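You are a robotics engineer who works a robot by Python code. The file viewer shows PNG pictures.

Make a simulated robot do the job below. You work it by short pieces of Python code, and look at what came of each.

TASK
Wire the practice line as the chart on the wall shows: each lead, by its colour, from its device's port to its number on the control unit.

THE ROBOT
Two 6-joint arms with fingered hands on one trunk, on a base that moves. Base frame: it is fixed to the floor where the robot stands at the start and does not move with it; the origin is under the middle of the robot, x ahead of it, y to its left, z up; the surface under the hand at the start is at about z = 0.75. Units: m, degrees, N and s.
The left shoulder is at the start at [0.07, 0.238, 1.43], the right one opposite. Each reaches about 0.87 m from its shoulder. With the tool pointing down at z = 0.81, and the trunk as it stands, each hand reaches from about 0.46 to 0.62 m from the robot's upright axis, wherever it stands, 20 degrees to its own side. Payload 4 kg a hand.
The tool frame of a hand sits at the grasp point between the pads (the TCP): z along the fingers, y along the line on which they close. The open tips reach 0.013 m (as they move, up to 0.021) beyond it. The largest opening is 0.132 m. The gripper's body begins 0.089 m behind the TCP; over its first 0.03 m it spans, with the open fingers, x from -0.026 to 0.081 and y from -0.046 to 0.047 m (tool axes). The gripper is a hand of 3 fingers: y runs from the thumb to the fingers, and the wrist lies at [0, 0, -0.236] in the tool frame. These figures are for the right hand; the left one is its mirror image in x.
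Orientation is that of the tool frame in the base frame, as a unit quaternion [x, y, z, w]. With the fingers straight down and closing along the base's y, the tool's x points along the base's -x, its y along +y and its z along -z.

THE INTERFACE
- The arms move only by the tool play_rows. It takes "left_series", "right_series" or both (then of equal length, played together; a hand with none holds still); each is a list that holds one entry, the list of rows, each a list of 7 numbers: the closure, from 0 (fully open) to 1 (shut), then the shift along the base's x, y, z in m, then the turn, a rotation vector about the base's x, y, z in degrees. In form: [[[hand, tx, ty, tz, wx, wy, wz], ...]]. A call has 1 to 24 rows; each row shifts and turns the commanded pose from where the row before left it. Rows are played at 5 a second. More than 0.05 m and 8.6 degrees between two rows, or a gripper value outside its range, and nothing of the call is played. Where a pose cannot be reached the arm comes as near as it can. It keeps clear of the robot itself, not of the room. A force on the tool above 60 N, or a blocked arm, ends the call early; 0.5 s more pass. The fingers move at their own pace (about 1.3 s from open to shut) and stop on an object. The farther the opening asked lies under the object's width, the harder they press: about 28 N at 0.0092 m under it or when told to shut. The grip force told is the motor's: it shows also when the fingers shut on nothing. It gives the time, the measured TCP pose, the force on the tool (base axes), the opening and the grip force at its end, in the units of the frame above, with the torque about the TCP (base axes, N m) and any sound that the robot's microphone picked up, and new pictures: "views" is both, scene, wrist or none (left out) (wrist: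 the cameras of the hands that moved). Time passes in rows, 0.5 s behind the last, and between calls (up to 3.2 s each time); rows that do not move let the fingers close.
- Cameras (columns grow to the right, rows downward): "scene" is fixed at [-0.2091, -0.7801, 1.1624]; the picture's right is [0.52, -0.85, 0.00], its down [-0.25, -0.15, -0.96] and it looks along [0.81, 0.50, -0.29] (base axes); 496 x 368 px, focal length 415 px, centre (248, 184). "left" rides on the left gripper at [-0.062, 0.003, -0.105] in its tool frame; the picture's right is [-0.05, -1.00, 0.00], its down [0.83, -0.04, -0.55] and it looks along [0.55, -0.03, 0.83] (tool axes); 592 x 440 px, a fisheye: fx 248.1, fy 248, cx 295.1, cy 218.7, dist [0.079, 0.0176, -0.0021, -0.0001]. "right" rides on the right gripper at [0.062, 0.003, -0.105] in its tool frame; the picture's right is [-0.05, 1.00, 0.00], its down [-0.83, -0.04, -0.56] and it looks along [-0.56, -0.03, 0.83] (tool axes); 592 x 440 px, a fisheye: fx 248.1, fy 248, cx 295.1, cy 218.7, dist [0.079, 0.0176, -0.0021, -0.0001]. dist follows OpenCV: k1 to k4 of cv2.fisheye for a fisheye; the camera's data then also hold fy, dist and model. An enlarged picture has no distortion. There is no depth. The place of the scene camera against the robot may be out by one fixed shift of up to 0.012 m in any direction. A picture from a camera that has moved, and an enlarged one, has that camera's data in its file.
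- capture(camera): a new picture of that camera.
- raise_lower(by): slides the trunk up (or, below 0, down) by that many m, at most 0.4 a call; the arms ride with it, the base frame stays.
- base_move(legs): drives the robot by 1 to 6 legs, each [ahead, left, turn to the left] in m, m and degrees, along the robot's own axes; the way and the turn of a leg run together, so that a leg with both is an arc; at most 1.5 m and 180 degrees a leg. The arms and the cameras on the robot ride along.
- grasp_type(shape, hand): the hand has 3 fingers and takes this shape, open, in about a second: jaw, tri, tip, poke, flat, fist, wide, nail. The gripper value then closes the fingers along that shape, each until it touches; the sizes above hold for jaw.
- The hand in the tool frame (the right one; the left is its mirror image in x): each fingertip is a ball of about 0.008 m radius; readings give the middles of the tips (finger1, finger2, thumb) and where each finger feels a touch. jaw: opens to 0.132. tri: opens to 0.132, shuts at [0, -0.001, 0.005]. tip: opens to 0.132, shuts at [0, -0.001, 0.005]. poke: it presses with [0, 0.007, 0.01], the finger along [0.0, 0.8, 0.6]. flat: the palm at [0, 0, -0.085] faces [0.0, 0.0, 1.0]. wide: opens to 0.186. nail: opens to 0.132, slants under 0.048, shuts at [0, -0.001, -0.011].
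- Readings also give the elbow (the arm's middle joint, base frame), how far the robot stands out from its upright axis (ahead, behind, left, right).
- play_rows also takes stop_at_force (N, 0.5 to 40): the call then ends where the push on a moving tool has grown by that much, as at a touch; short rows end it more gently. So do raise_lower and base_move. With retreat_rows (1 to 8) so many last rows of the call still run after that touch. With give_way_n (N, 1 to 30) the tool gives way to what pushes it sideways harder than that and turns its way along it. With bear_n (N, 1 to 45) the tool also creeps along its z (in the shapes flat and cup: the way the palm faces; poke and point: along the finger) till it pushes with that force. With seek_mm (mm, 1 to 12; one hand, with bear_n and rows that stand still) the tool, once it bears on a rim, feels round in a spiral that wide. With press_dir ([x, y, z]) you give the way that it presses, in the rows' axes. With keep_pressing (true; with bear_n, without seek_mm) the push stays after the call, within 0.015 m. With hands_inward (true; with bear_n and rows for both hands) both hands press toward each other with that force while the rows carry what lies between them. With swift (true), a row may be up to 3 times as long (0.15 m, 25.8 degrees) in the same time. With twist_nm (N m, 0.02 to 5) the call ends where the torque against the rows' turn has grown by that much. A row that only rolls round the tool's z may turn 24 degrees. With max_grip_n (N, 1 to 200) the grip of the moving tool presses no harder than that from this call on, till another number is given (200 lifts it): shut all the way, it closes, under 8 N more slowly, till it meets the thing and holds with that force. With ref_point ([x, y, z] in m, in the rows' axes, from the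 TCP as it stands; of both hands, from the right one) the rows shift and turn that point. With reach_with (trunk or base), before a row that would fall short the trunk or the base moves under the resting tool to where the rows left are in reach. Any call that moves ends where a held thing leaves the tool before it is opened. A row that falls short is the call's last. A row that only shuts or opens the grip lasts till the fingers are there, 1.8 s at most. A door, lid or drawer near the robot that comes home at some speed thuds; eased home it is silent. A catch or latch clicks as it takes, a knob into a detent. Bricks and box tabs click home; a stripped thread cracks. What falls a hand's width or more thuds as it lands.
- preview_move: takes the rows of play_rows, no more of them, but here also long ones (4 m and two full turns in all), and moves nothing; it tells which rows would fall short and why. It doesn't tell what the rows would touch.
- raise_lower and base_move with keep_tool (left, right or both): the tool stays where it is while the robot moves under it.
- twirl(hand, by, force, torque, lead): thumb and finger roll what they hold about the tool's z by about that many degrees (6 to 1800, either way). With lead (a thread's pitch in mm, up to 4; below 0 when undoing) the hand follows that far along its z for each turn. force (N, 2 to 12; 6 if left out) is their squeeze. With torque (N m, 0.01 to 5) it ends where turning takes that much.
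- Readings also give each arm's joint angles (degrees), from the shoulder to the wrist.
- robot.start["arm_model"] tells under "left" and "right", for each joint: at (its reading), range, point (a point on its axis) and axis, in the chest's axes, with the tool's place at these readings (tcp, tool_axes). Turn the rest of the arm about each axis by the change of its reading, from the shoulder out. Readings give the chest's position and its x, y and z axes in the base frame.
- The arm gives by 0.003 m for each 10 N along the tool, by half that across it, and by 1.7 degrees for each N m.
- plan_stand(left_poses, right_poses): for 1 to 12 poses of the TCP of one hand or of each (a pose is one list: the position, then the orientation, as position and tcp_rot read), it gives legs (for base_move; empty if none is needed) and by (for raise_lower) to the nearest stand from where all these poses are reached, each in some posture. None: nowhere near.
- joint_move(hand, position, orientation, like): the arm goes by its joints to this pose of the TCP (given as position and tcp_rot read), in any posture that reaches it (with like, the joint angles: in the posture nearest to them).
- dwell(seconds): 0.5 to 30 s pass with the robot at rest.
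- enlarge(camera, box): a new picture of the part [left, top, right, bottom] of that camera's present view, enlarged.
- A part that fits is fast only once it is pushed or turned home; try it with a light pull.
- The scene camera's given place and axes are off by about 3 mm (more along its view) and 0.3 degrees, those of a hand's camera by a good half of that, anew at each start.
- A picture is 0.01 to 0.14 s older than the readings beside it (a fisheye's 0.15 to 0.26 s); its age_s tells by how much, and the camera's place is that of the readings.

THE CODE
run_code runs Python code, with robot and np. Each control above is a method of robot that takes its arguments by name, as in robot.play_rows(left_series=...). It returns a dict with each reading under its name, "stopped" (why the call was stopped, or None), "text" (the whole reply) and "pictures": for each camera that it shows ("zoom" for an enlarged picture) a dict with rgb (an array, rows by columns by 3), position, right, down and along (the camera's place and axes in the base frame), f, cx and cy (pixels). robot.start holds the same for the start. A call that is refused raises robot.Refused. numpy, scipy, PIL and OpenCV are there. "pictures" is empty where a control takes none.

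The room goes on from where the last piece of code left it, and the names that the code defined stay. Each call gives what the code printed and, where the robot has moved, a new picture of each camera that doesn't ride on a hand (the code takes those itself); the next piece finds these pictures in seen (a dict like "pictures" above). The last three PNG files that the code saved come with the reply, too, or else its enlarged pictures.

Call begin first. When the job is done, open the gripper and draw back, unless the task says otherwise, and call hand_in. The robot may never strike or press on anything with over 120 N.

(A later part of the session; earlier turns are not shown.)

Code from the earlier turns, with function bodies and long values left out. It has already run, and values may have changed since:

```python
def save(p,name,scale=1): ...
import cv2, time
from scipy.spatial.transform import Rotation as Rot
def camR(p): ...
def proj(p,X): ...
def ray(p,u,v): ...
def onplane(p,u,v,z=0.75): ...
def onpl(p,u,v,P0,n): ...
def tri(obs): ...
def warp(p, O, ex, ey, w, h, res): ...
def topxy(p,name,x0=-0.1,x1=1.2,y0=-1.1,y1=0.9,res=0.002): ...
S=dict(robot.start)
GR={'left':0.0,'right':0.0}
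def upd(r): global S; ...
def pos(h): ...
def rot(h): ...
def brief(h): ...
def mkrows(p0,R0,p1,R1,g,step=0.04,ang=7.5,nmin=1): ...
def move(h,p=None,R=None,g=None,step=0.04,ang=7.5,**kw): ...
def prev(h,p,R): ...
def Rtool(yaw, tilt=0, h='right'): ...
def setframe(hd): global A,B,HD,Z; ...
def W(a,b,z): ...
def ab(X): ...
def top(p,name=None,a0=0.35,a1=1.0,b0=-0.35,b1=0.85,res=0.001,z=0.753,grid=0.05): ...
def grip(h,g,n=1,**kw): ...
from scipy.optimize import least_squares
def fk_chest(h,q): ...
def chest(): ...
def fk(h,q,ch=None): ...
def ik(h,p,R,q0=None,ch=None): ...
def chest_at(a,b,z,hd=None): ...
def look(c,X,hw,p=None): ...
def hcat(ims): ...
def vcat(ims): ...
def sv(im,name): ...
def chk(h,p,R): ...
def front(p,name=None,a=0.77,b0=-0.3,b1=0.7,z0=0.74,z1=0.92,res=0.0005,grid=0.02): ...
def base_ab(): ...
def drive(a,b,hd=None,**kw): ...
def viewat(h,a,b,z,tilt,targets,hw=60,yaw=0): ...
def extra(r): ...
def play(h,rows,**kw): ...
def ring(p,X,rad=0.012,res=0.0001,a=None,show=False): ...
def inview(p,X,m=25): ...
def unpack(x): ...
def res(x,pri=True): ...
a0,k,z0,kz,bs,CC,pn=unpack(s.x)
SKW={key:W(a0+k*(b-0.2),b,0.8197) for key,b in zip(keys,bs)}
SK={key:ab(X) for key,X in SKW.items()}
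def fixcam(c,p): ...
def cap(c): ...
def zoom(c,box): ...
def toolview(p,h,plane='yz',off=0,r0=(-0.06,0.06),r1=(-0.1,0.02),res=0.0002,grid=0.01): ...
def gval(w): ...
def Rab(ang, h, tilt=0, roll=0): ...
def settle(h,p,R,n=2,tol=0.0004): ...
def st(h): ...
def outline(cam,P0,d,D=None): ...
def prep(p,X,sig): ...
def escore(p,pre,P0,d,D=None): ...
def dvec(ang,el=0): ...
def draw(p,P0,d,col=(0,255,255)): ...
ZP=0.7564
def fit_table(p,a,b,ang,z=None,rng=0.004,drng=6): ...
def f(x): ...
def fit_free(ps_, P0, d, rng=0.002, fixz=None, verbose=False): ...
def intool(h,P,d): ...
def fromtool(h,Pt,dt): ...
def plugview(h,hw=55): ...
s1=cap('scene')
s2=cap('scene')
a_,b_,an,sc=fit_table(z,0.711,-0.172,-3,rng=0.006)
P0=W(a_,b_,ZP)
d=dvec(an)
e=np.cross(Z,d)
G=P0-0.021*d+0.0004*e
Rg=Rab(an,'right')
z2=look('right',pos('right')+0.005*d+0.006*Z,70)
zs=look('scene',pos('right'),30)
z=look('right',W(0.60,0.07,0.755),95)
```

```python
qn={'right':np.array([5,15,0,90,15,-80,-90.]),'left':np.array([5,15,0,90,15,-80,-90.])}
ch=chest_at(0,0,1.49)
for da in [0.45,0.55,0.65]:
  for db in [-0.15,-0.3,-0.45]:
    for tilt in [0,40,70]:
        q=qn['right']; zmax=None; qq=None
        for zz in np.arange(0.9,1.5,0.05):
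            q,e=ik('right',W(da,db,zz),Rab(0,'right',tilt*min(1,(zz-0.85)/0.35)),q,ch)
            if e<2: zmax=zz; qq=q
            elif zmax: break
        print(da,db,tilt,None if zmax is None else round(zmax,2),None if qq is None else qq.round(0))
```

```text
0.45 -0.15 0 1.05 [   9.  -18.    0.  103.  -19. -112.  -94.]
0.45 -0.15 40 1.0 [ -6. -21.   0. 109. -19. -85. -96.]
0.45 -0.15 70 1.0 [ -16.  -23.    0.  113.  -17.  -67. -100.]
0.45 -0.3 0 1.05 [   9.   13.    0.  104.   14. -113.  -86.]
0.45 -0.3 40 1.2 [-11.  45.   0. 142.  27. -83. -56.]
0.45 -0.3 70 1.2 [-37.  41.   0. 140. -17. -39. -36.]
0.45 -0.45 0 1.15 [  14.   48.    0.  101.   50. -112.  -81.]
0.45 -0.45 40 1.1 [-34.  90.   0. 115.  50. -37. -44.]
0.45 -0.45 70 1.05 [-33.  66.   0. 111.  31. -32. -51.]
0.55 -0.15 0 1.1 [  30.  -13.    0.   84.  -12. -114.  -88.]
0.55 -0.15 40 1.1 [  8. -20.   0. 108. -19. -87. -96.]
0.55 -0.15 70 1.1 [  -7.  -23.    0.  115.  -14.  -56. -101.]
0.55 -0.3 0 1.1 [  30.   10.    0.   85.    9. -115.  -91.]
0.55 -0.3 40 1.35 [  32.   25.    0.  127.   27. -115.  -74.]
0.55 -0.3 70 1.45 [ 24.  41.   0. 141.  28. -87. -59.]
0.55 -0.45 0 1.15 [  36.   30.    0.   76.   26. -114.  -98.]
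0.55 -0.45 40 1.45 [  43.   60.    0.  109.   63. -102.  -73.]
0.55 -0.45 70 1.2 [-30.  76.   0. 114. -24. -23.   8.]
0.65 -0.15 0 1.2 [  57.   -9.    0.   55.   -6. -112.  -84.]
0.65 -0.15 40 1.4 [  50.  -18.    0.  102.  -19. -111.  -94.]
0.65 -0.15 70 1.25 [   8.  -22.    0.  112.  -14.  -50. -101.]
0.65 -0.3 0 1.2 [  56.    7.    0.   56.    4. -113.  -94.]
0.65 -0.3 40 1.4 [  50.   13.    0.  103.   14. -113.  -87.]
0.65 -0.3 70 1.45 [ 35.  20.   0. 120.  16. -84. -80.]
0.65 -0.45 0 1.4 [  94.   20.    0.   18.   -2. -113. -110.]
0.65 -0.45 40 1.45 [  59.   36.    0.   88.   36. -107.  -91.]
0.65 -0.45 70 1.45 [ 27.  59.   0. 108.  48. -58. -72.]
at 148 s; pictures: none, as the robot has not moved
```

```python
move('right',W(0.55,0.0,0.95),Rab(0,'right',0))
ps=cap('scene'); SO=[]
def disc(p,X,rad=0.02,res=0.0002):
    a0,b0,z0=X
    im=warp(p,W(a0,b0+rad,z0+rad),-B,-Z,2*rad,2*rad,res); g=im.astype(np.float32).mean(2)
    n=55; yy,xx=np.mgrid[-n:n+1,-n:n+1]; rr=np.hypot(xx,yy)*res
    T=(1/(1+np.exp(-(rr-0.0085)/0.0004))+0.5*np.exp(-((rr-0.0028)/0.0008)**2)).astype(np.float32)
    m=cv2.matchTemplate(g,T,cv2.TM_CCOEFF_NORMED); i,j=np.unravel_index(np.argmax(m),m.shape)
    return W(a0,b0+rad-(j+n)*res,z0+rad-(i+n)*res),float(m[i,j]),im
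ims=[]
for k_ in SK:
    zz=look('scene',SKW[k_],25,ps); P,sc,im=disc(zz,SK[k_],0.026); ims.append(im[::2,::2])
    print(k_,(ab(P)-SK[k_]).round(4),round(sc,2)); SO.append((k_,P,sc))
sv(vcat([hcat(ims[:10]),hcat(ims[10:])]),'a.png')
```

```text
POWER [ 0.     -0.0096  0.0106] 0.96
METHOD [-0.     -0.0096  0.0108] 0.9
MACHINE [ 0.     -0.0096  0.011 ] 0.88
QUALITY [ 0.     -0.0098  0.0112] 0.92
MATERIAL [ 0.     -0.0098  0.0114] 0.92
1 [-0.     -0.0122  0.0128] 0.9
2 [ 0.     -0.012   0.0126] 0.89
3 [ 0.     -0.0116  0.0126] 0.91
4 [ 0.     -0.0114  0.0124] 0.89
5 [ 0.     -0.011   0.0124] 0.89
6 [ 0.     -0.011   0.0122] 0.92
7 [ 0.     -0.0108  0.012 ] 0.92
8 [ 0.     -0.0104  0.012 ] 0.9
9 [-0.     -0.0102  0.0118] 0.9
10 [ 0.     -0.01    0.0116] 0.88
HORN [ 0.      0.0028 -0.0038] 0.29
STOP [ 0.     -0.004   0.0042] 0.29
CALL [ 0.      0.0066 -0.0042] 0.34
RUN [ 0.      0.013  -0.0006] 0.44
WEIGHT [ 0.     -0.0148  0.0138] 0.92
at 149 s; pictures: scene, a.png
```

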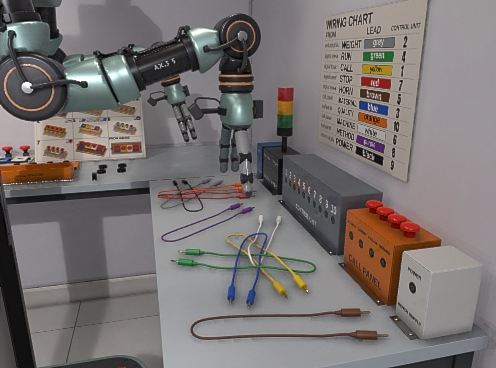

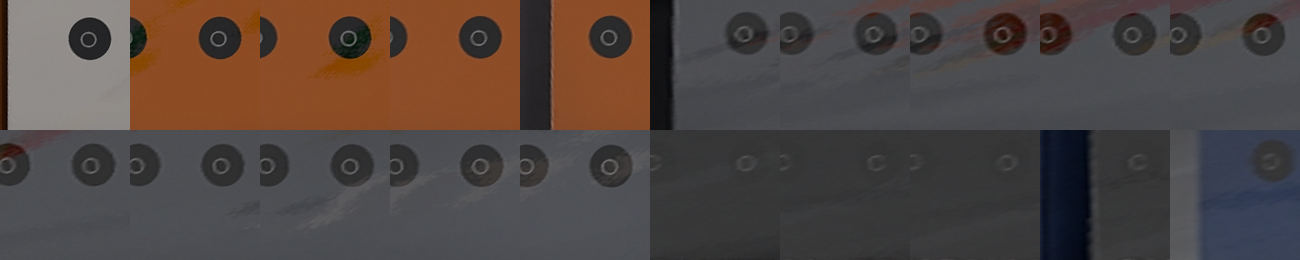

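```python
c0=ps['position'].copy()
def rs_(x):
    out=[]
    for k_,P,sc in SO:
        if sc<0.8: continue
        d=P-c0; d/=np.linalg.norm(d); d=d+np.cross(x[3:],d); out+=list(np.cross(SKW[k_]-c0-x[:3],d)/0.00015)
    return np.r_[out,x[:3]/0.007,x[3:]/np.radians(0.25)]
s=least_squares(rs_,np.zeros(6),x_scale=1e-3); CS=s.x; print(CS[:3]*1000,np.degrees(CS[3:]),np.std(s.fun))
_fix=fixcam
def fixcam(c,p):
    p=dict(p)
    if c=='scene':
        dR=Rot.from_rotvec(CS[3:]); p['position']=p['position']+CS[:3]
    else:
        Rt=rot(c).as_matrix(); dR=Rot.from_rotvec(Rt@CC[c][3:]); p['position']=p['position']+Rt@CC[c][:3]
    for kk in('right','down','along'): p[kk]=dR.apply(p[kk])
    return p
def rest(t=0.5): return upd(robot.dwell(seconds=t))
def pathrows(h,wps,g=None,step=0.03,ang=7.0,long=False):
    g=GR[h] if g is None else g; p0,R0_=pos(h),rot(h); rows=[]
    for p,R in wps:
        rows+=mkrows(p0,R0_,p,R,g,9 if long else step,400 if long else ang); p0,R0_=np.asarray(p),R
    return rows
def okpath(h,wps,quiet=False):
    rows=pathrows(h,wps,step=0.08,ang=25)
    if len(rows)>24: rows=pathrows(h,wps,long=True)
    t=robot.preview_move(**{h+'_series':[rows]})['text']; ok='fall short' not in t
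    if not ok and not quiet: print('PREVIEW',len(rows),t.split('\n')[0][:420])
    return ok
class Stop(Exception): pass
def go(h,wps,g=None,step=0.03,ang=7.0,check=True,**kw):
    if check and not okpath(h,wps): raise Stop('path not reachable')
    r=play(h,pathrows(h,wps,g,step,ang),**kw)
    if r['stopped'] or 'out of reach' in r['text']: st(h); raise Stop('stopped')
    return r
def turn_wps(h,p,a0,a1,tilt=0,p0=None):
    n=max(1,int(np.ceil(abs(a1-a0)/60))); p0=pos(h) if p0 is None else p0
    return [(p0+(p-p0)*(i+1)/n,Rab(a0+(a1-a0)*(i+1)/n,h,tilt)) for i in range(n)]
def shape(h,s,w=None):
    if S[h+'_shape']!=s: upd(robot.grasp_type(shape=s,hand=h)); GR[h]=0
    if w is not None: grip(h,gval(w),1)
def scene_top(name='t.png',a0=0.38,a1=0.80,b0=-0.28,b1=0.70):
    pass
drive(0.0,0.20,keep_tool='right'); r=upd(robot.raise_lower(by=0.0)) if False else None
st('left'); st('right'); print(S['chest position'])
shape('right','nail',0.028)
go('right',turn_wps('right',W(0.52,-0.07,0.86),0,-105)); st('right')
z=look('right',W(0.53,-0.085,ZP),60)
sv(top(z,None,0.48,0.58,-0.14,-0.03,0.0002,z=ZP,grid=0.01),'a.png')
```

```text
[  9.1935   5.5734 -10.4099] [-0.0145  0.1074  0.1479] 0.4240406783869268
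base [  0.0011   0.2022 -44.8   ] None
left abz [0.3995 0.5086 0.9316] rot [  0.1 -15.1  -0.2] F [ 0.4 -0.1 -0.5] w 0.132 gf 0.0 q [-15, 20, 0, 117, 17, -86, -81]
right abz [0.5503 0.0042 0.9477] rot [-0.3 -0.2 -0.1] F [-0.1 -0.2  0.1] w 0.1318 gf 0.1 q [26, -6, 0, 75, -6, -101, -89]
[0.1431, 0.1442, 1.4287]
right abz [ 0.5214 -0.0713  0.8608] rot [   0.     0.3 -105.3] F [-0.  -0.1 -0.6] w 0.0278 gf 0.2 q [20, 4, 0, 68, 4, -88, 13]
at 160 s; pictures: scene, a.png
```

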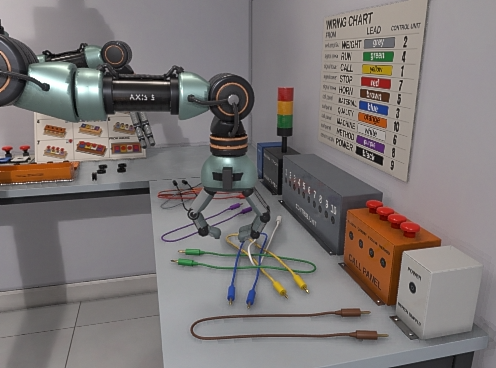

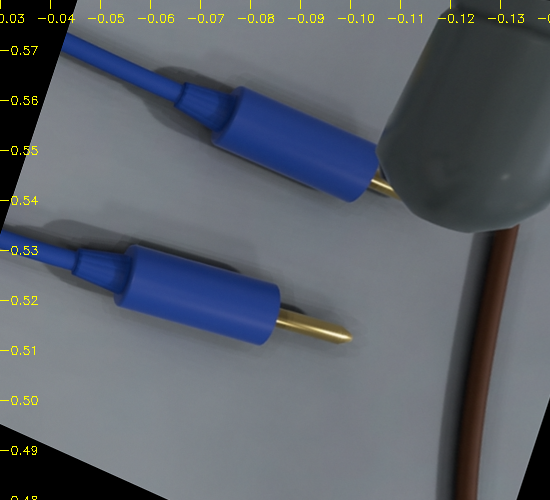

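```python
SX={'right':-1,'left':1}; SY={'right':1,'left':-1}
ZT=0.7637
def hover(h,a,b,ang,w=0.022,zh=0.79,sc_=0.0215,lat=0.0,rng=0.005,drng=6,name='a.png'):
    d=dvec(ang); G=W(a,b,zh)-sc_*d; Rg=Rab(ang,h)
    go(h,[(G,Rg)],g=gval(w),step=0.02); settle(h,G,Rg,n=1,tol=0.002); rest()
    z=look(h,W(a,b,ZP)-0.012*d,55)
    a,b,ang2,sc=fit_table(z,a,b,ang,rng=rng,drng=drng); print('fit',round(a,4),round(b,4),round(ang2,1),round(sc,2))
    im=draw(z,W(a,b,ZP),dvec(ang2))
    if name: sv(im,name)
    return a,b,ang2,im
def pinch(h,a,b,ang,sc_=0.0215,lat=0.0,force=12,press=3):
    d=dvec(ang); e=np.cross(Z,d); G=W(a,b,0.7705)-sc_*d+(lat+0.0004*SY[h])*e; Rg=Rab(ang,h)
    move(h,G,Rg,step=0.008); settle(h,G,Rg,n=3)
    r=upd(robot.play_rows(**{h+'_series':[[[GR[h],0,0,-0.001,0,0,0]]*10]},stop_at_force=2.0)); st(h)
    if pos(h)[2]>0.7655: raise Stop('touched early')
    e_=G-pos(h); e_[2]=0
    if np.linalg.norm(e_)>0.0007 or lat:
        e_=e_-lat*e; play(h,[[GR[h],*e_,0,0,0]])
    r=upd(robot.play_rows(**{h+'_series':[[[1.0,0,0,0,0,0,0]]*2]},max_grip_n=force,bear_n=press)); GR[h]=1.0; st(h)
    play(h,[[1,0,0,0.004,0,0,0]]*5); st(h); print(S[h+'_fingertips'],S.get(h+'_touch') if h+'_touch' in r else None)
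shape('right','jaw',0.022)
a_,b_,an,im=hover('right',0.5175,-0.0835,-106,w=0.021)
pinch('right',a_,b_,an,lat=-0.001,force=12,press=5)
v=plugview('right'); zs=look('scene',pos('right'),25)
sv(hcat([im,v['rgb'],zs['rgb']]),'a.png')
```

```text
fit 0.5172 -0.0834 -104.8 1.81
right abz [ 0.5209 -0.0624  0.7638] rot [  -0.1   -0.2 -104.9] F [0.4 1.2 0.6] w 0.0214 gf 0.1 q [28, 2, 0, 37, 2, -65, 12]
right abz [ 0.5246 -0.062   0.7653] rot [  -0.1   -0.2 -104.9] F [-0.8  0.1  5.2] w 0.0075 gf 12.1 q [29, 2, 0, 35, 2, -64, 12]
  >> stopped in row 5 (right hand): the held thing left the tool; the commanded pose is now the measured one
STOPPED stopped in row 5 (right hand): the held thing left the tool; the commanded pose is now the measured one
right abz [ 0.5214 -0.0626  0.7823] rot [  -0.1   -0.  -104.9] F [-0.4  0.6 -0.2] w 0.0 gf 8.7 q [26, 2, 0, 45, 2, -70, 13]
[[0.012, 0.0044, 0.0062], [-0.0116, 0.0039, 0.0057], [0.0003, -0.0057, 0.0035]] [[0.0081, 0.0054, 0.0057], [-0.011, 0.0046, 0.0074], [0.0003, -0.0067, 0.0067]]
at 175 s; pictures: scene, a.png
```

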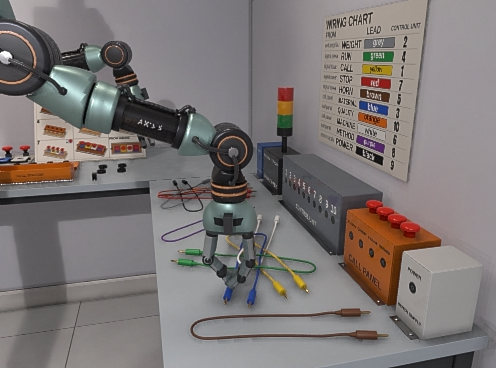

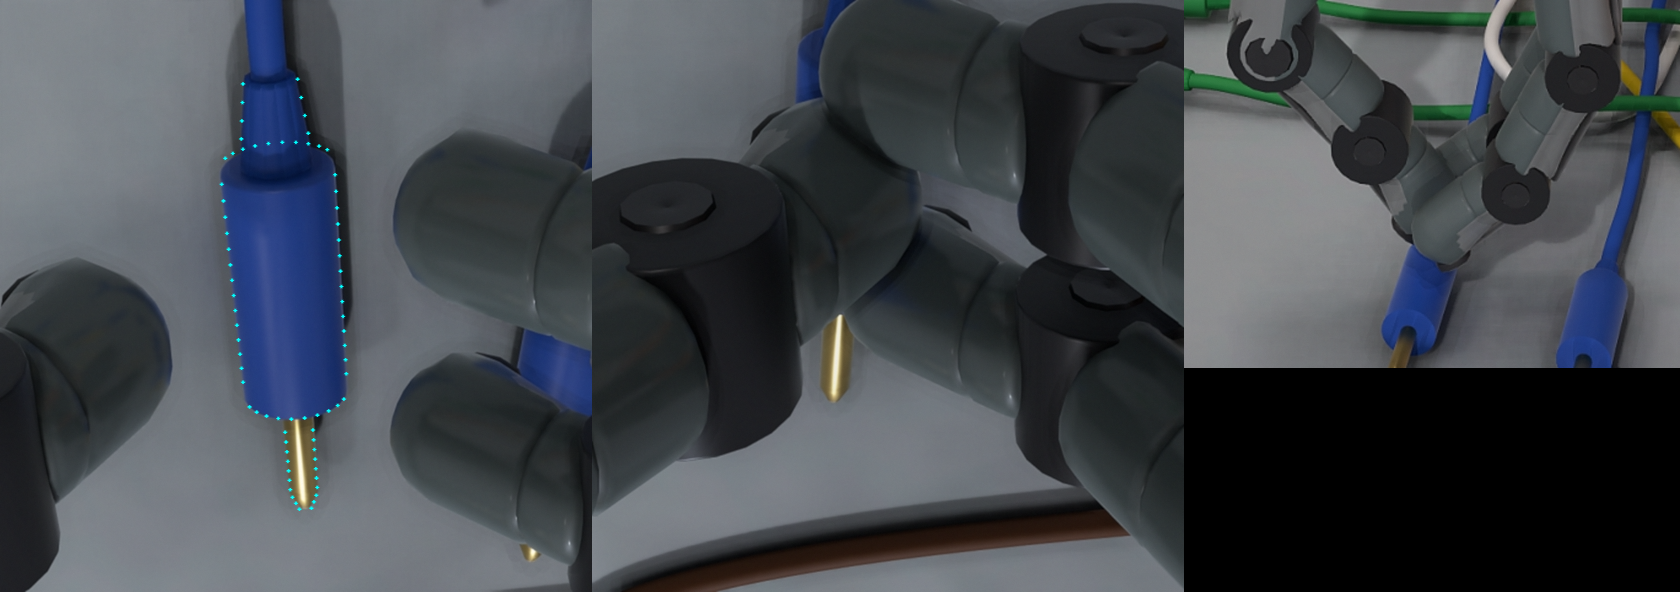

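```python
grip('right',gval(0.021),2)
a_,b_,an,im=hover('right',a_,b_,an,w=0.021)
def down(h,a,b,ang,sc_=0.0215,lat=0.0,z0=0.768,zt=0.7637):
    d=dvec(ang); e=np.cross(Z,d); G=W(a,b,z0)-sc_*d+(lat+0.0004*SY[h])*e; Rg=Rab(ang,h)
    move(h,G,Rg,step=0.008); rest(); settle(h,G,Rg,n=3)
    r=upd(robot.play_rows(**{h+'_series':[[[GR[h],0,0,-0.001,0,0,0]]*8]},stop_at_force=2.0)); st(h); print('xy err mm',((ab(pos(h))-ab(G))[:2]*1000).round(1))
    if pos(h)[2]>zt+0.0015: raise Stop('touched early')
down('right',a_,b_,an)
z0_=look('scene',pos('right')-0.005*Z,18)
play('right',[[GR['right'],0,0,-0.001,0,0,0],[GR['right'],0,0,0,0,0,0]]); st('right')
grip('right',1.0,1,max_grip_n=5); rest(); st('right'); print(S['right_fingertips'],S.get('right_touch'))
z1_=look('scene',pos('right')-0.005*Z,18)
r=play('right',[[1,0,0,0.004,0,0,0]]*5); rest(); st('right'); print(S['right_fingertips'],S.get('right_touch'))
z2_=look('scene',pos('right')-0.005*Z,18)
sv(hcat([z0_['rgb'],z1_['rgb'],z2_['rgb']]),'a.png')
```

```text
fit 0.5103 -0.0813 -112.6 1.79
right abz [ 0.5183 -0.061   0.7642] rot [   0.4   -0.3 -112.3] F [-0.1  0.7  0.2] w 0.0206 gf 0.2 q [27, 2, 0, 40, 2, -66, 20]
xy err mm [-0.6  0.6]
right abz [ 0.5189 -0.0614  0.7656] rot [   0.4   -0.3 -112.3] F [-0.4 -0.1  0.8] w 0.021 gf 0.1 q [27, 2, 0, 39, 2, -66, 20]
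right abz [ 0.5192 -0.0618  0.7652] rot [   0.5   -0.4 -112.3] F [ 0.7 -0.1  1.7] w 0.0069 gf 5.2 q [27, 2, 0, 39, 2, -66, 20]
[[0.0119, 0.0122, 0.0049], [-0.0125, 0.0116, 0.0057], [0.0005, -0.0109, 0.004]] [[0.0086, 0.0058, 0.0074], [-0.0108, 0.0079, 0.01], [-0.0014, -0.0062, 0.0065]]
right abz [ 0.5198 -0.0605  0.7843] rot [   0.5   -0.4 -112.3] F [ 0.6 -0.   0. ] w 0.0069 gf 4.7 q [24, 2, 0, 48, 2, -71, 20]
[[0.0119, 0.0122, 0.0049], [-0.0125, 0.0116, 0.0057], [0.0005, -0.0109, 0.004]] [[0.009, 0.0065, 0.0082], [-0.0107, 0.0061, 0.008], [-0.0011, -0.0049, 0.0072]]
at 187 s; pictures: scene, a.png
```

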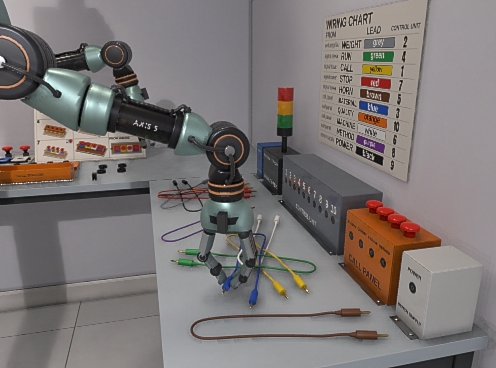

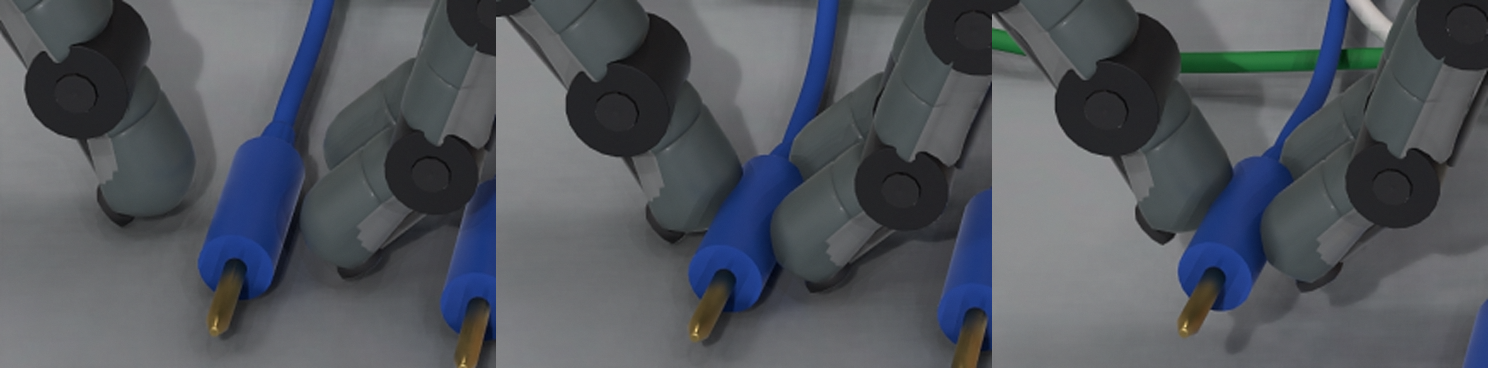

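```python
h='right'
go(h,[(W(0.53,-0.03,0.88),Rab(-85,h,10)),(W(0.56,0.0,0.95),Rab(-40,h,25)),(W(0.60,0.03,1.02),Rab(0,h,35))],step=0.012,ang=5); st(h)
s1=zoom('scene',[130,120,370,330])
drive(-0.02,0.40,stop_at_force=6); st(h); st('left')
s2=zoom('scene',[130,120,370,330])
sv(hcat([s1['rgb'],s2['rgb']]),'a.png')
```

```text
PREVIEW 6 right hand would fall short: row 3, 4, 5, 6 (row 3: the arm would meet the robot's body; short by 0.014 m and 8.0 degrees; no clear posture reaches the last pose from here; it does with the base 0.071 m ahead and 0.071 to the left; it does with the tool turned by [14.0, 1.0, 6.0] degrees about the base axes; with reach_with the robot looks for a place from which the rows are in reach)
Traceback (most recent call last):
  File "code33", line 3, in <module>
    go(h,[(W(0.53,-0.03,0.88),Rab(-85,h,10)),(W(0.56,0.0,0.95),Rab(-40,h,25)),(W(0.60,0.03,1.02),Rab(0,h,35))],step=0.012,ang=5); st(h)
    ~~^^^^^^^^^^^^^^^^^^^^^^^^^^^^^^^^^^^^^^^^^^^^^^^^^^^^^^^^^^^^^^^^^^^^^^^^^^^^^^^^^^^^^^^^^^^^^^^^^^^^^^^^^^^^^^^^^^^^^^^^^^
  File "code30", line 33, in go
    if check and not okpath(h,wps): raise Stop('path not reachable')
                                    ^^^^^^^^^^^^^^^^^^^^^^^^^^^^^^^^
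Stop: path not reachable
at 188 s; pictures: scene
```

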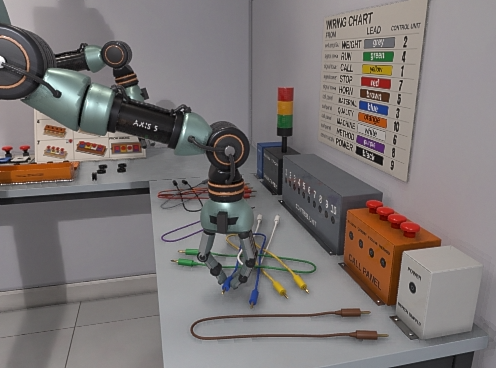

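```python
h='right'
go(h,[(W(0.53,-0.055,0.88),Rab(-80,h,5)),(W(0.56,-0.05,0.95),Rab(-35,h,15)),(W(0.60,-0.04,1.02),Rab(0,h,35))],step=0.012,ang=5); st(h)
s1=zoom('scene',[130,120,370,330])
drive(-0.02,0.43,stop_at_force=6); st(h); st('left')
s2=zoom('scene',[130,120,370,330])
sv(hcat([s1['rgb'],s2['rgb']]),'a.png')
```

```text
>> heard: thud
  >> stopped in row 13 (right hand): the held thing left the tool; the commanded pose is now the measured one
STOPPED stopped in row 13 (right hand): the held thing left the tool; the commanded pose is now the measured one
right abz [ 0.535  -0.0562  0.8917] rot [ -4.1  -6.3 -71.8] F [-0.2  0.6 -0.5] w 0.0 gf 5.1 q [20, -1, 0, 74, -8, -91, -18]
Traceback (most recent call last):
  File "code34", line 3, in <module>
    go(h,[(W(0.53,-0.055,0.88),Rab(-80,h,5)),(W(0.56,-0.05,0.95),Rab(-35,h,15)),(W(0.60,-0.04,1.02),Rab(0,h,35))],step=0.012,ang=5); st(h)
    ~~^^^^^^^^^^^^^^^^^^^^^^^^^^^^^^^^^^^^^^^^^^^^^^^^^^^^^^^^^^^^^^^^^^^^^^^^^^^^^^^^^^^^^^^^^^^^^^^^^^^^^^^^^^^^^^^^^^^^^^^^^^^^^
  File "code30", line 35, in go
    if r['stopped'] or 'out of reach' in r['text']: st(h); raise Stop('stopped')
                                                           ^^^^^^^^^^^^^^^^^^^^^
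Stop: stopped
at 191 s; pictures: scene
```

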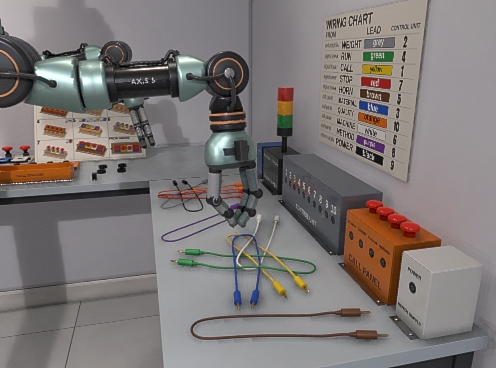

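```python
h='right'
grip(h,gval(0.03),1)
go(h,[(W(0.52,-0.06,0.85),Rab(-105,h))]); rest()
z=look('right',W(0.53,-0.085,ZP),60)
sv(top(z,None,0.48,0.58,-0.14,-0.03,0.0002,z=ZP,grid=0.01),'a.png')
```

```text
at 194 s; pictures: scene, a.png
```

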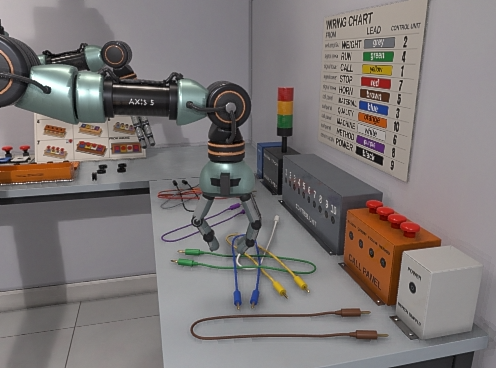

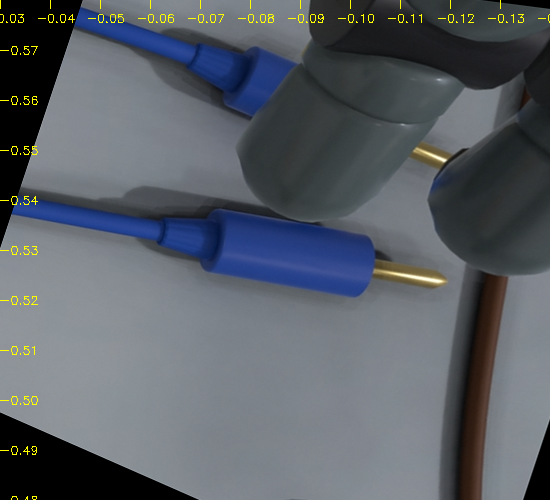

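```python
def slide(h,a,b,ang,da,db,dang=0,lat=0.0,w=0.02):
    shape(h,'jaw',w)
    a,b,ang,im=hover(h,a,b,ang,w=w,name=None,sc_=0.017)
    down(h,a,b,ang,sc_=0.017,lat=lat,z0=0.769,zt=0.766)
    grip(h,1.0,1,max_grip_n=3)
    P=pos(h)+da*A+db*B+0.001*Z
    move(h,P,Rab(ang+dang,h),step=0.006,ang=3); st(h)
    grip(h,gval(0.021),2); move(h,pos(h)+0.04*Z,step=0.015)
    F=ab(P+0.017*dvec(ang+dang)); return F[0],F[1],ang+dang
def npinch(h,a,b,ang,sc_=0.0205,force=20,lat=0.0,lift=0.03):
    down(h,a,b,ang,sc_=sc_,lat=lat,z0=0.752,zt=0.7475)
    r=upd(robot.play_rows(**{h+'_series':[[[1.0,0,0,0,0,0,0]]*2]},max_grip_n=5,bear_n=3)); GR[h]=1.0; extra(r); st(h)
    r=play(h,[[1,0,0,0.005,0,0,0]]*int(round(lift/0.005)),max_grip_n=force); rest(); st(h); print(S[h+'_fingertips'],S.get(h+'_touch') if h+'_touch' in r else None)
    if r['stopped']: raise Stop('lost')
a_,b_,an=slide(h,0.5267,-0.102,-100,-0.035,0.008,-8,lat=-0.0015,w=0.019)
shape(h,'nail',0.024)
a_,b_,an,im=hover(h,a_,b_,an,w=0.024,zh=0.775,rng=0.007,drng=9)
sv(hcat([im,look('scene',W(a_,b_,ZP),30)['rgb']]),'a.png')
```

```text
fit 0.5259 -0.1018 -99.9 1.86
right abz [ 0.5281 -0.0837  0.7632] rot [  -0.2   -0.2 -100. ] F [ 0.1 -1.   1.6] w 0.0193 gf 0.1 q [32, 4, 0, 31, 4, -63, 6]
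xy err mm [0.4 1.1]
right abz [ 0.494  -0.0774  0.7666] rot [   0.    0. -108.] F [ 0.1 -1.4  0.6] w 0.0093 gf 2.9 q [20, 4, 0, 50, 4, -70, 15]
fit 0.4852 -0.0929 -111.8 1.84
at 213 s; pictures: scene, a.png
```

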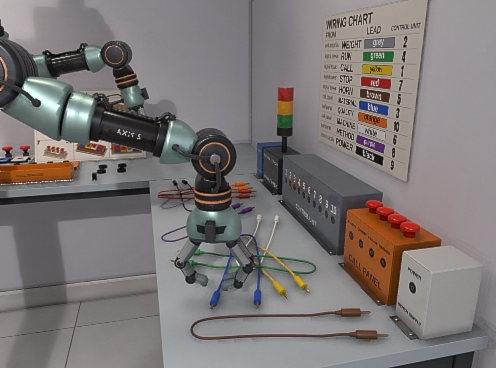

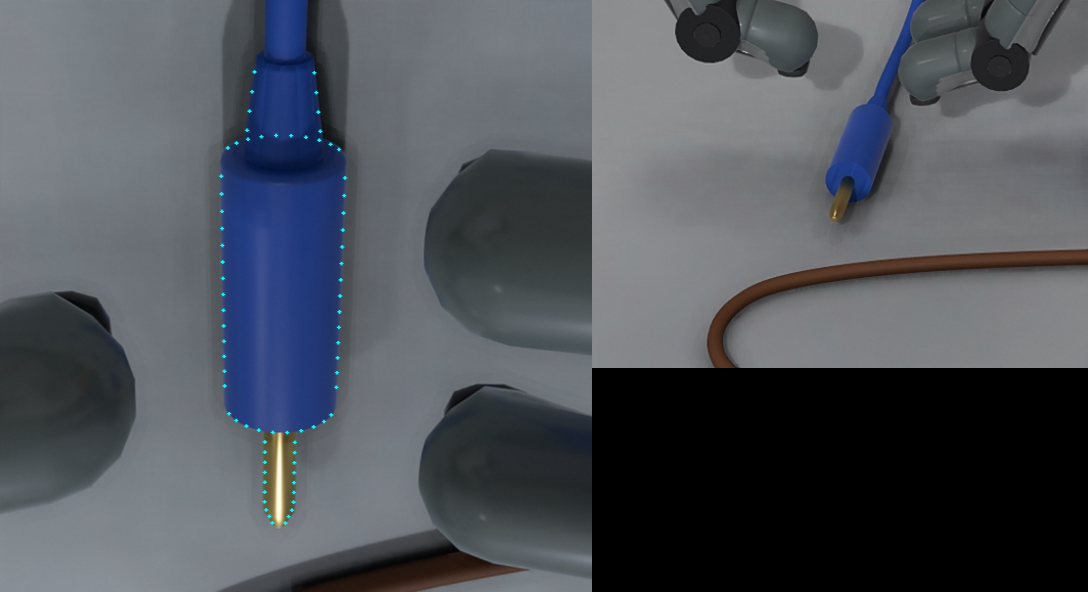

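```python
npinch(h,a_,b_,an)
v=plugview(h); zs=look('scene',pos(h)+0.012*Z,38)
P,dd=fromtool(h,[-0.023,-0.001,-0.008],[-1,0,0])
P,dd,sc=fit_free([v,zs],P,dd,verbose=True); print(intool(h,P,dd),sc)
sv(hcat([draw(v,P,dd),draw(zs,P,dd)]),'a.png')
sv(hcat([toolview(zs,h,'yz',-0.012,(-0.06,0.06),(-0.06,0.015)),toolview(zs,h,'yz',0.0,(-0.06,0.06),(-0.06,0.015))]),'b.png')
```

```text
right abz [ 0.4931 -0.0732  0.7478] rot [   0.4    0.  -112. ] F [-0.5  0.2  0.5] w 0.0243 gf 0.1 q [22, 4, 0, 43, 4, -65, 18]
xy err mm [-0.1  0.8]
right abz [ 0.493  -0.0717  0.7453] rot [   0.5   -0.1 -112. ] F [0.1 0.1 2.3] w 0.0083 gf 4.9 q [22, 4, 0, 42, 4, -64, 18]
right abz [ 0.4927 -0.0719  0.7761] rot [   0.4    0.  -112. ] F [-0.4 -0.1  0.2] w 0.0061 gf 13.9 q [19, 4, 0, 54, 4, -72, 19]
[[0.0119, 0.0083, -0.0112], [-0.012, 0.0097, -0.0106], [0.0005, -0.0131, -0.0133]] [[0.01, 0.005, -0.0108], [-0.0102, 0.0046, -0.0115], [-0.0004, -0.0072, -0.0121]]
[(np.float64(-1.136), [-0.04, -1.87, -0.62, -2.88, 4.0]), (np.float64(-1.136), [-0.05, -1.87, -0.62, -2.87, 4.02]), (np.float64(-1.136), [-0.04, -1.86, -0.63, -2.86, 4.04]), (np.float64(-1.136), [-0.05, -1.87, -0.62, -2.87, 4.02])]
(array([-0.023 , -0.0029, -0.0074]), array([-0.9963, -0.0497, -0.0701])) 1.135728512814813
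at 222 s; pictures: scene, a.png, b.png
```

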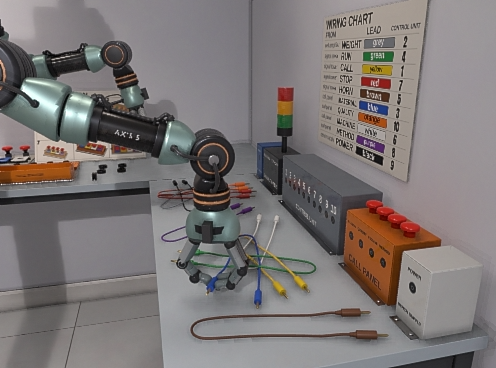

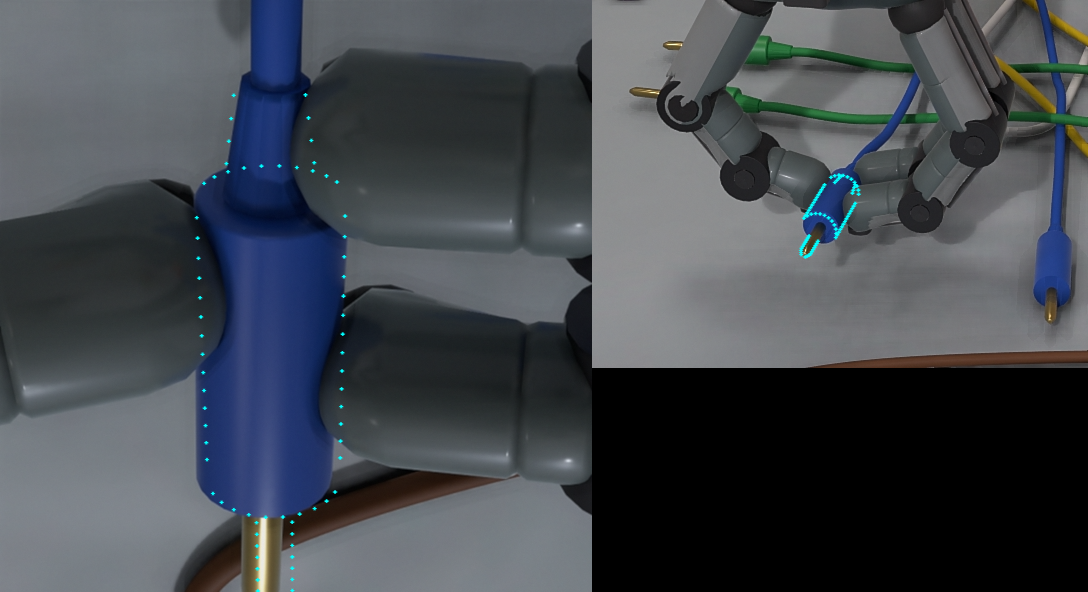

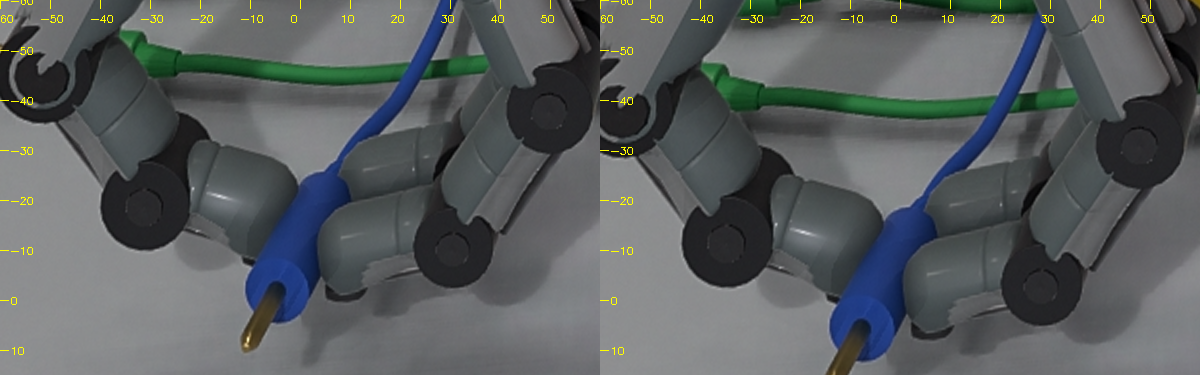

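```python
def plugview(h,hw=62):
    z=-0.010 if S[h+'_shape']=='nail' else 0.005
    return look(h,fromtool(h,[0.014*SX[h],0,z],[1,0,0])[0],hw)
h='right'
go(h,[(W(0.52,-0.055,0.88),Rab(-80,h,5)),(W(0.56,-0.05,0.95),Rab(-35,h,15)),(W(0.60,-0.04,1.02),Rab(0,h,35))],step=0.012,ang=5); st(h)
s1=zoom('scene',[130,120,370,330])
drive(-0.02,0.43,stop_at_force=6); st(h); st('left')
s2=zoom('scene',[130,120,370,330])
sv(hcat([s1['rgb'],s2['rgb']]),'a.png')
```

```text
right abz [ 0.5991 -0.0391  1.0193] rot [  0.3 -35.2   0.3] F [ 0.4 -0.   0.2] w 0.006 gf 14.7 q [11, 1, 0, 102, 1, -77, -91]
base [ -0.0205   0.4332 -44.2   ] None
right abz [0.5788 0.1971 1.0191] rot [  0.2 -35.1   0.6] F [ 0.2 -0.8 -0.5] w 0.006 gf 14.0 q [11, 1, 0, 102, 1, -77, -90]
left abz [0.3752 0.7429 0.9317] rot [  0.2 -15.1   0.4] F [-0.2 -0.4 -0.4] w 0.132 gf 0.1 q [-15, 20, 0, 117, 17, -86, -81]
at 235 s; pictures: scene, a.png
```

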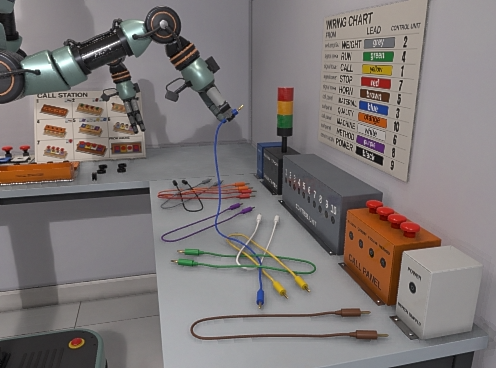

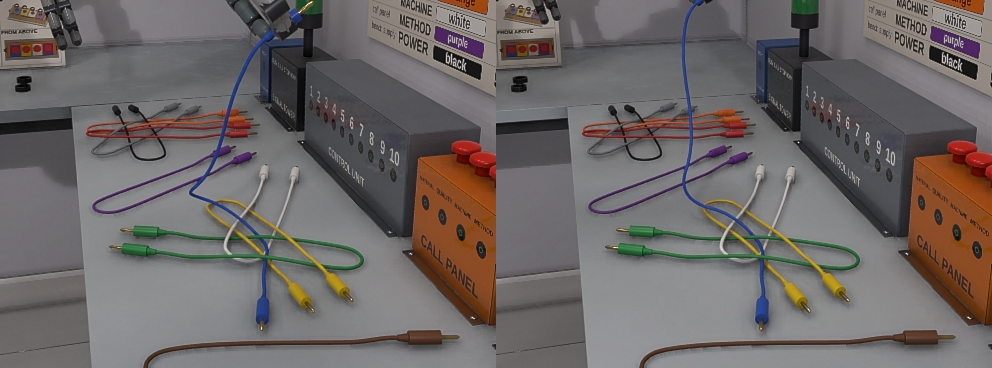

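```python
r=upd(robot.raise_lower(by=0.06)); print(S['chest position'])
ims=[]
for z_,t_ in [(1.17,55),(1.27,65),(1.37,75)]:
    go(h,[(W(0.60,0.19,z_),Rab(0,h,t_))],step=0.012,ang=4,stop_at_force=4); st(h)
    ims.append(zoom('scene',[130,120,370,330])['rgb'])
sv(hcat(ims),'a.png')
```

```text
[0.29, 0.3243, 1.4874]
right abz [0.599  0.1893 1.1713] rot [ -0.  -54.9  -0. ] F [ 0.1 -0.1  0.2] w 0.006 gf 13.9 q [7, 2, 0, 114, 1, -65, -89]
right abz [0.6019 0.1899 1.27  ] rot [ -0.2 -65.3  -0.1] F [-0.6  0.7 -1.4] w 0.006 gf 14.3 q [10, 2, 0, 123, 1, -67, -89]
right abz [0.6001 0.1909 1.3711] rot [ -0.1 -75.2   0. ] F [ 0.1  0.1 -0.2] w 0.006 gf 13.9 q [16, 2, 0, 130, 1, -70, -88]
at 251 s; pictures: scene, a.png
```

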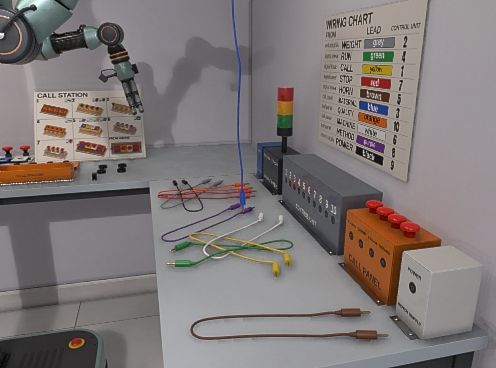

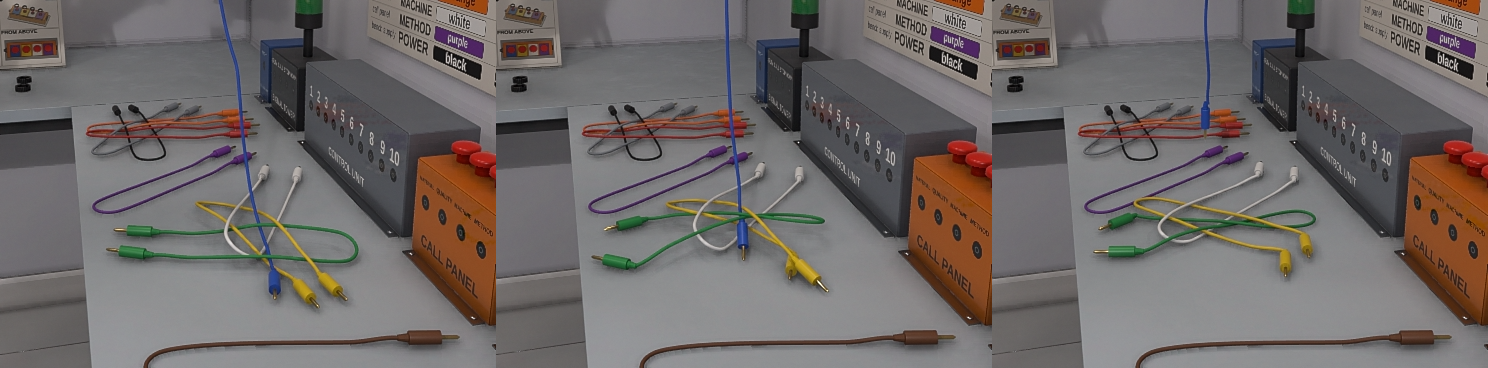

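```python
ims=[]
for i in range(6):
    rest(0.5); ims.append(zoom('scene',[215,165,275,225])['rgb'][:,150:350])
sv(hcat(ims),'a.png'); print(S['time'])
```

```text
258.5
at 259 s; pictures: scene, a.png
```

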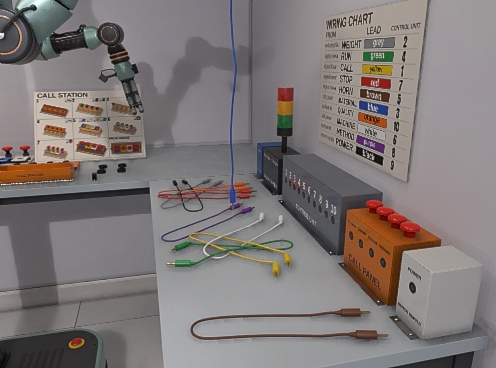

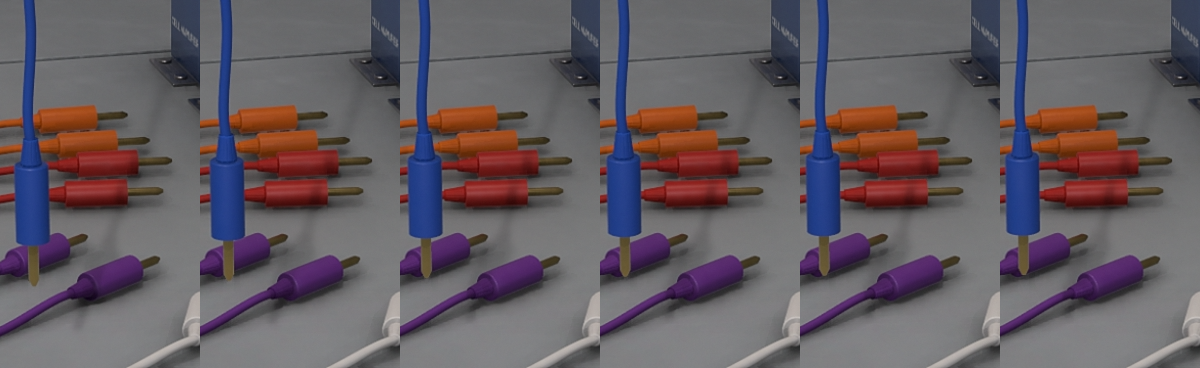

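```python
def RB(x,y,z):
    bx,by,hd=S['robot x, y, heading']; return np.array([bx,by,0])+Rot.from_euler('z',hd,degrees=True).apply([x,y,z])
for (x,y,z,yaw,tl) in [(0.52,0.0,1.50,70,85),(0.55,0.0,1.50,80,85),(0.50,0.0,1.52,90,85),(0.55,-0.04,1.52,60,85),(0.58,0.0,1.52,70,85)]:
    wp=[(RB(0.62,-0.22,1.45),Rab(15,'right',85)),(RB(x,y,z),Rab(yaw,'right',tl))]
    print((x,y,z,yaw),okpath('right',wp),ik('right',*wp[-1]))
for (x,y,z,yaw) in [(0.52,0.0,0.96,-70),(0.55,0.0,0.98,-70),(0.5,0.0,0.98,-80),(0.55,-0.04,0.98,-90),(0.58,0.0,0.98,-80)]:
    wp=[(RB(0.48,0.28,0.98),Rab(60,'left',0)),(RB(0.48,0.28,0.98),Rab(180+yaw,'left',0)),(RB(x-0.03,y+0.10,z),Rab(180+yaw,'left',-90)),(RB(x,y,z),Rab(180+yaw,'left',-90))]
    q=None
    for w_ in wp: q,e=ik('left',*w_,q0=q)
    print((x,y,z,yaw),okpath('left',wp),q.round(0),e)
```

```text
(0.52, 0.0, 1.5, 70) True (array([  35.8943,   -4.417 ,    0.    ,  119.3942,   65.9303,  -88.3274, -113.9646]), np.float64(2.548929631159764e-13))
(0.55, 0.0, 1.5, 80) True (array([  43.0914,   -0.8714,    0.    ,  103.2545,   78.0963,  -88.8076, -123.1016]), np.float64(1.9811782964542246e-11))
(0.5, 0.0, 1.52, 90) True (array([  44.9474,   -0.1045,    0.    ,  105.0155,   87.4232,  -94.2971, -120.1157]), np.float64(3.1671624671298316e-13))
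(0.55, -0.04, 1.52, 60) True (array([  38.6141,    2.4078,    0.    ,  120.4886,   62.113 ,  -83.3592, -107.4438]), np.float64(2.3526656248240727e-13))
(0.58, 0.0, 1.52, 70) True (array([  44.8805,   -3.195 ,    0.    ,  105.0836,   67.0848,  -85.2675, -118.4679]), np.float64(3.656676983258504e-13))
PREVIEW 11 left hand would fall short: row 11 (row 11: the arm is stretched; short by 0.018 m and 0.0 degrees; the last pose is in reach with the trunk moved by -0.1 m; with reach_with the robot looks for a place from which the rows are in reach)
(0.52, 0.0, 0.96, -70) False [ 30.  -2.   0.  11. 105. -75. -52.] 3.7044665656445397
PREVIEW 11 left hand would fall short: row 11 (row 11: the arm is stretched; short by 0.028 m and 0.0 degrees; the last pose is in reach with the trunk moved by -0.1 m; with reach_with the robot looks for a place from which the rows are in reach)
(0.55, 0.0, 0.98, -70) False [ 33.  -2.   0.  11. 104. -73. -48.] 4.845930896814591
(0.5, 0.0, 0.98, -80) True [ 32.  -1.   0.  11.  97. -82. -48.] 0.9454779942776909
PREVIEW 11 left hand would fall short: row 9, 10, 11 (row 9: the arm is stretched; short by 0.034 m and 14.0 degrees; the last pose is in reach with the trunk moved by -0.2 m; with reach_with the robot looks for a place from which the rows are in reach)
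(0.55, -0.04, 0.98, -90) False [ 38.  -4.   0.  11.  88. -76. -41.] 36.88287483130016
PREVIEW 11 left hand would fall short: row 9, 10, 11 (row 9: the arm is stretched; short by 0.026 m and 13.0 degrees; the last pose is in reach with the trunk moved by -0.15 m; with reach_with the robot looks for a place from which the rows are in reach)
(0.58, 0.0, 0.98, -80) False [ 38.  -1.   0.  11.  96. -73. -42.] 31.802136414884604
at 259 s; pictures: scene
```

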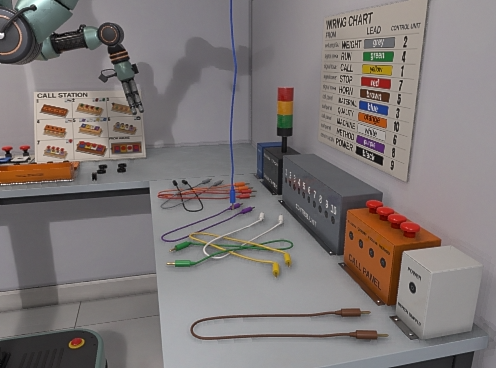

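```python
go('right',[(RB(0.62,-0.22,1.50),Rab(15,'right',85)),(RB(0.50,0.0,1.59),Rab(80,'right',85))],step=0.02)
go('left',[(RB(0.48,0.28,1.03),Rab(0,'left',0))])
drive(0.0,0.20); upd(robot.raise_lower(by=-0.06)); print(S['chest position'])
shape('left','jaw',0.05)
go('left',[(RB(0.48,0.28,0.98),Rab(55,'left',0)),(RB(0.48,0.28,0.98),Rab(105,'left',0)),(RB(0.48,0.08,0.99),Rab(105,'left',-90))]); rest(4)
st('left'); st('right')
pl=cap('left'); X=pos('right')-0.535*Z
zs=look('scene',X,45); zl=look('left',X,70)
sv(hcat([zs['rgb'],zl['rgb'],pl['rgb']]),'a.png')
```

```text
base [ -0.0011   0.2053 -44.1   ] None
[0.1459, 0.1456, 1.4287]
left abz [0.48   0.2892 0.9911] rot [-80.3  61.3  80.3] F [ 0.1 -1.1  0.5] w 0.05 gf 0.0 q [4, 9, 0, 68, 103, -79, -18]
right abz [0.4969 0.2022 1.5296] rot [ 58.5 -69.6  63.8] F [-0.5 -0.2 -0.9] w 0.0035 gf 20.1 q [52, -1, 0, 112, 78, -93, -106]
at 290 s; pictures: scene, a.png
```

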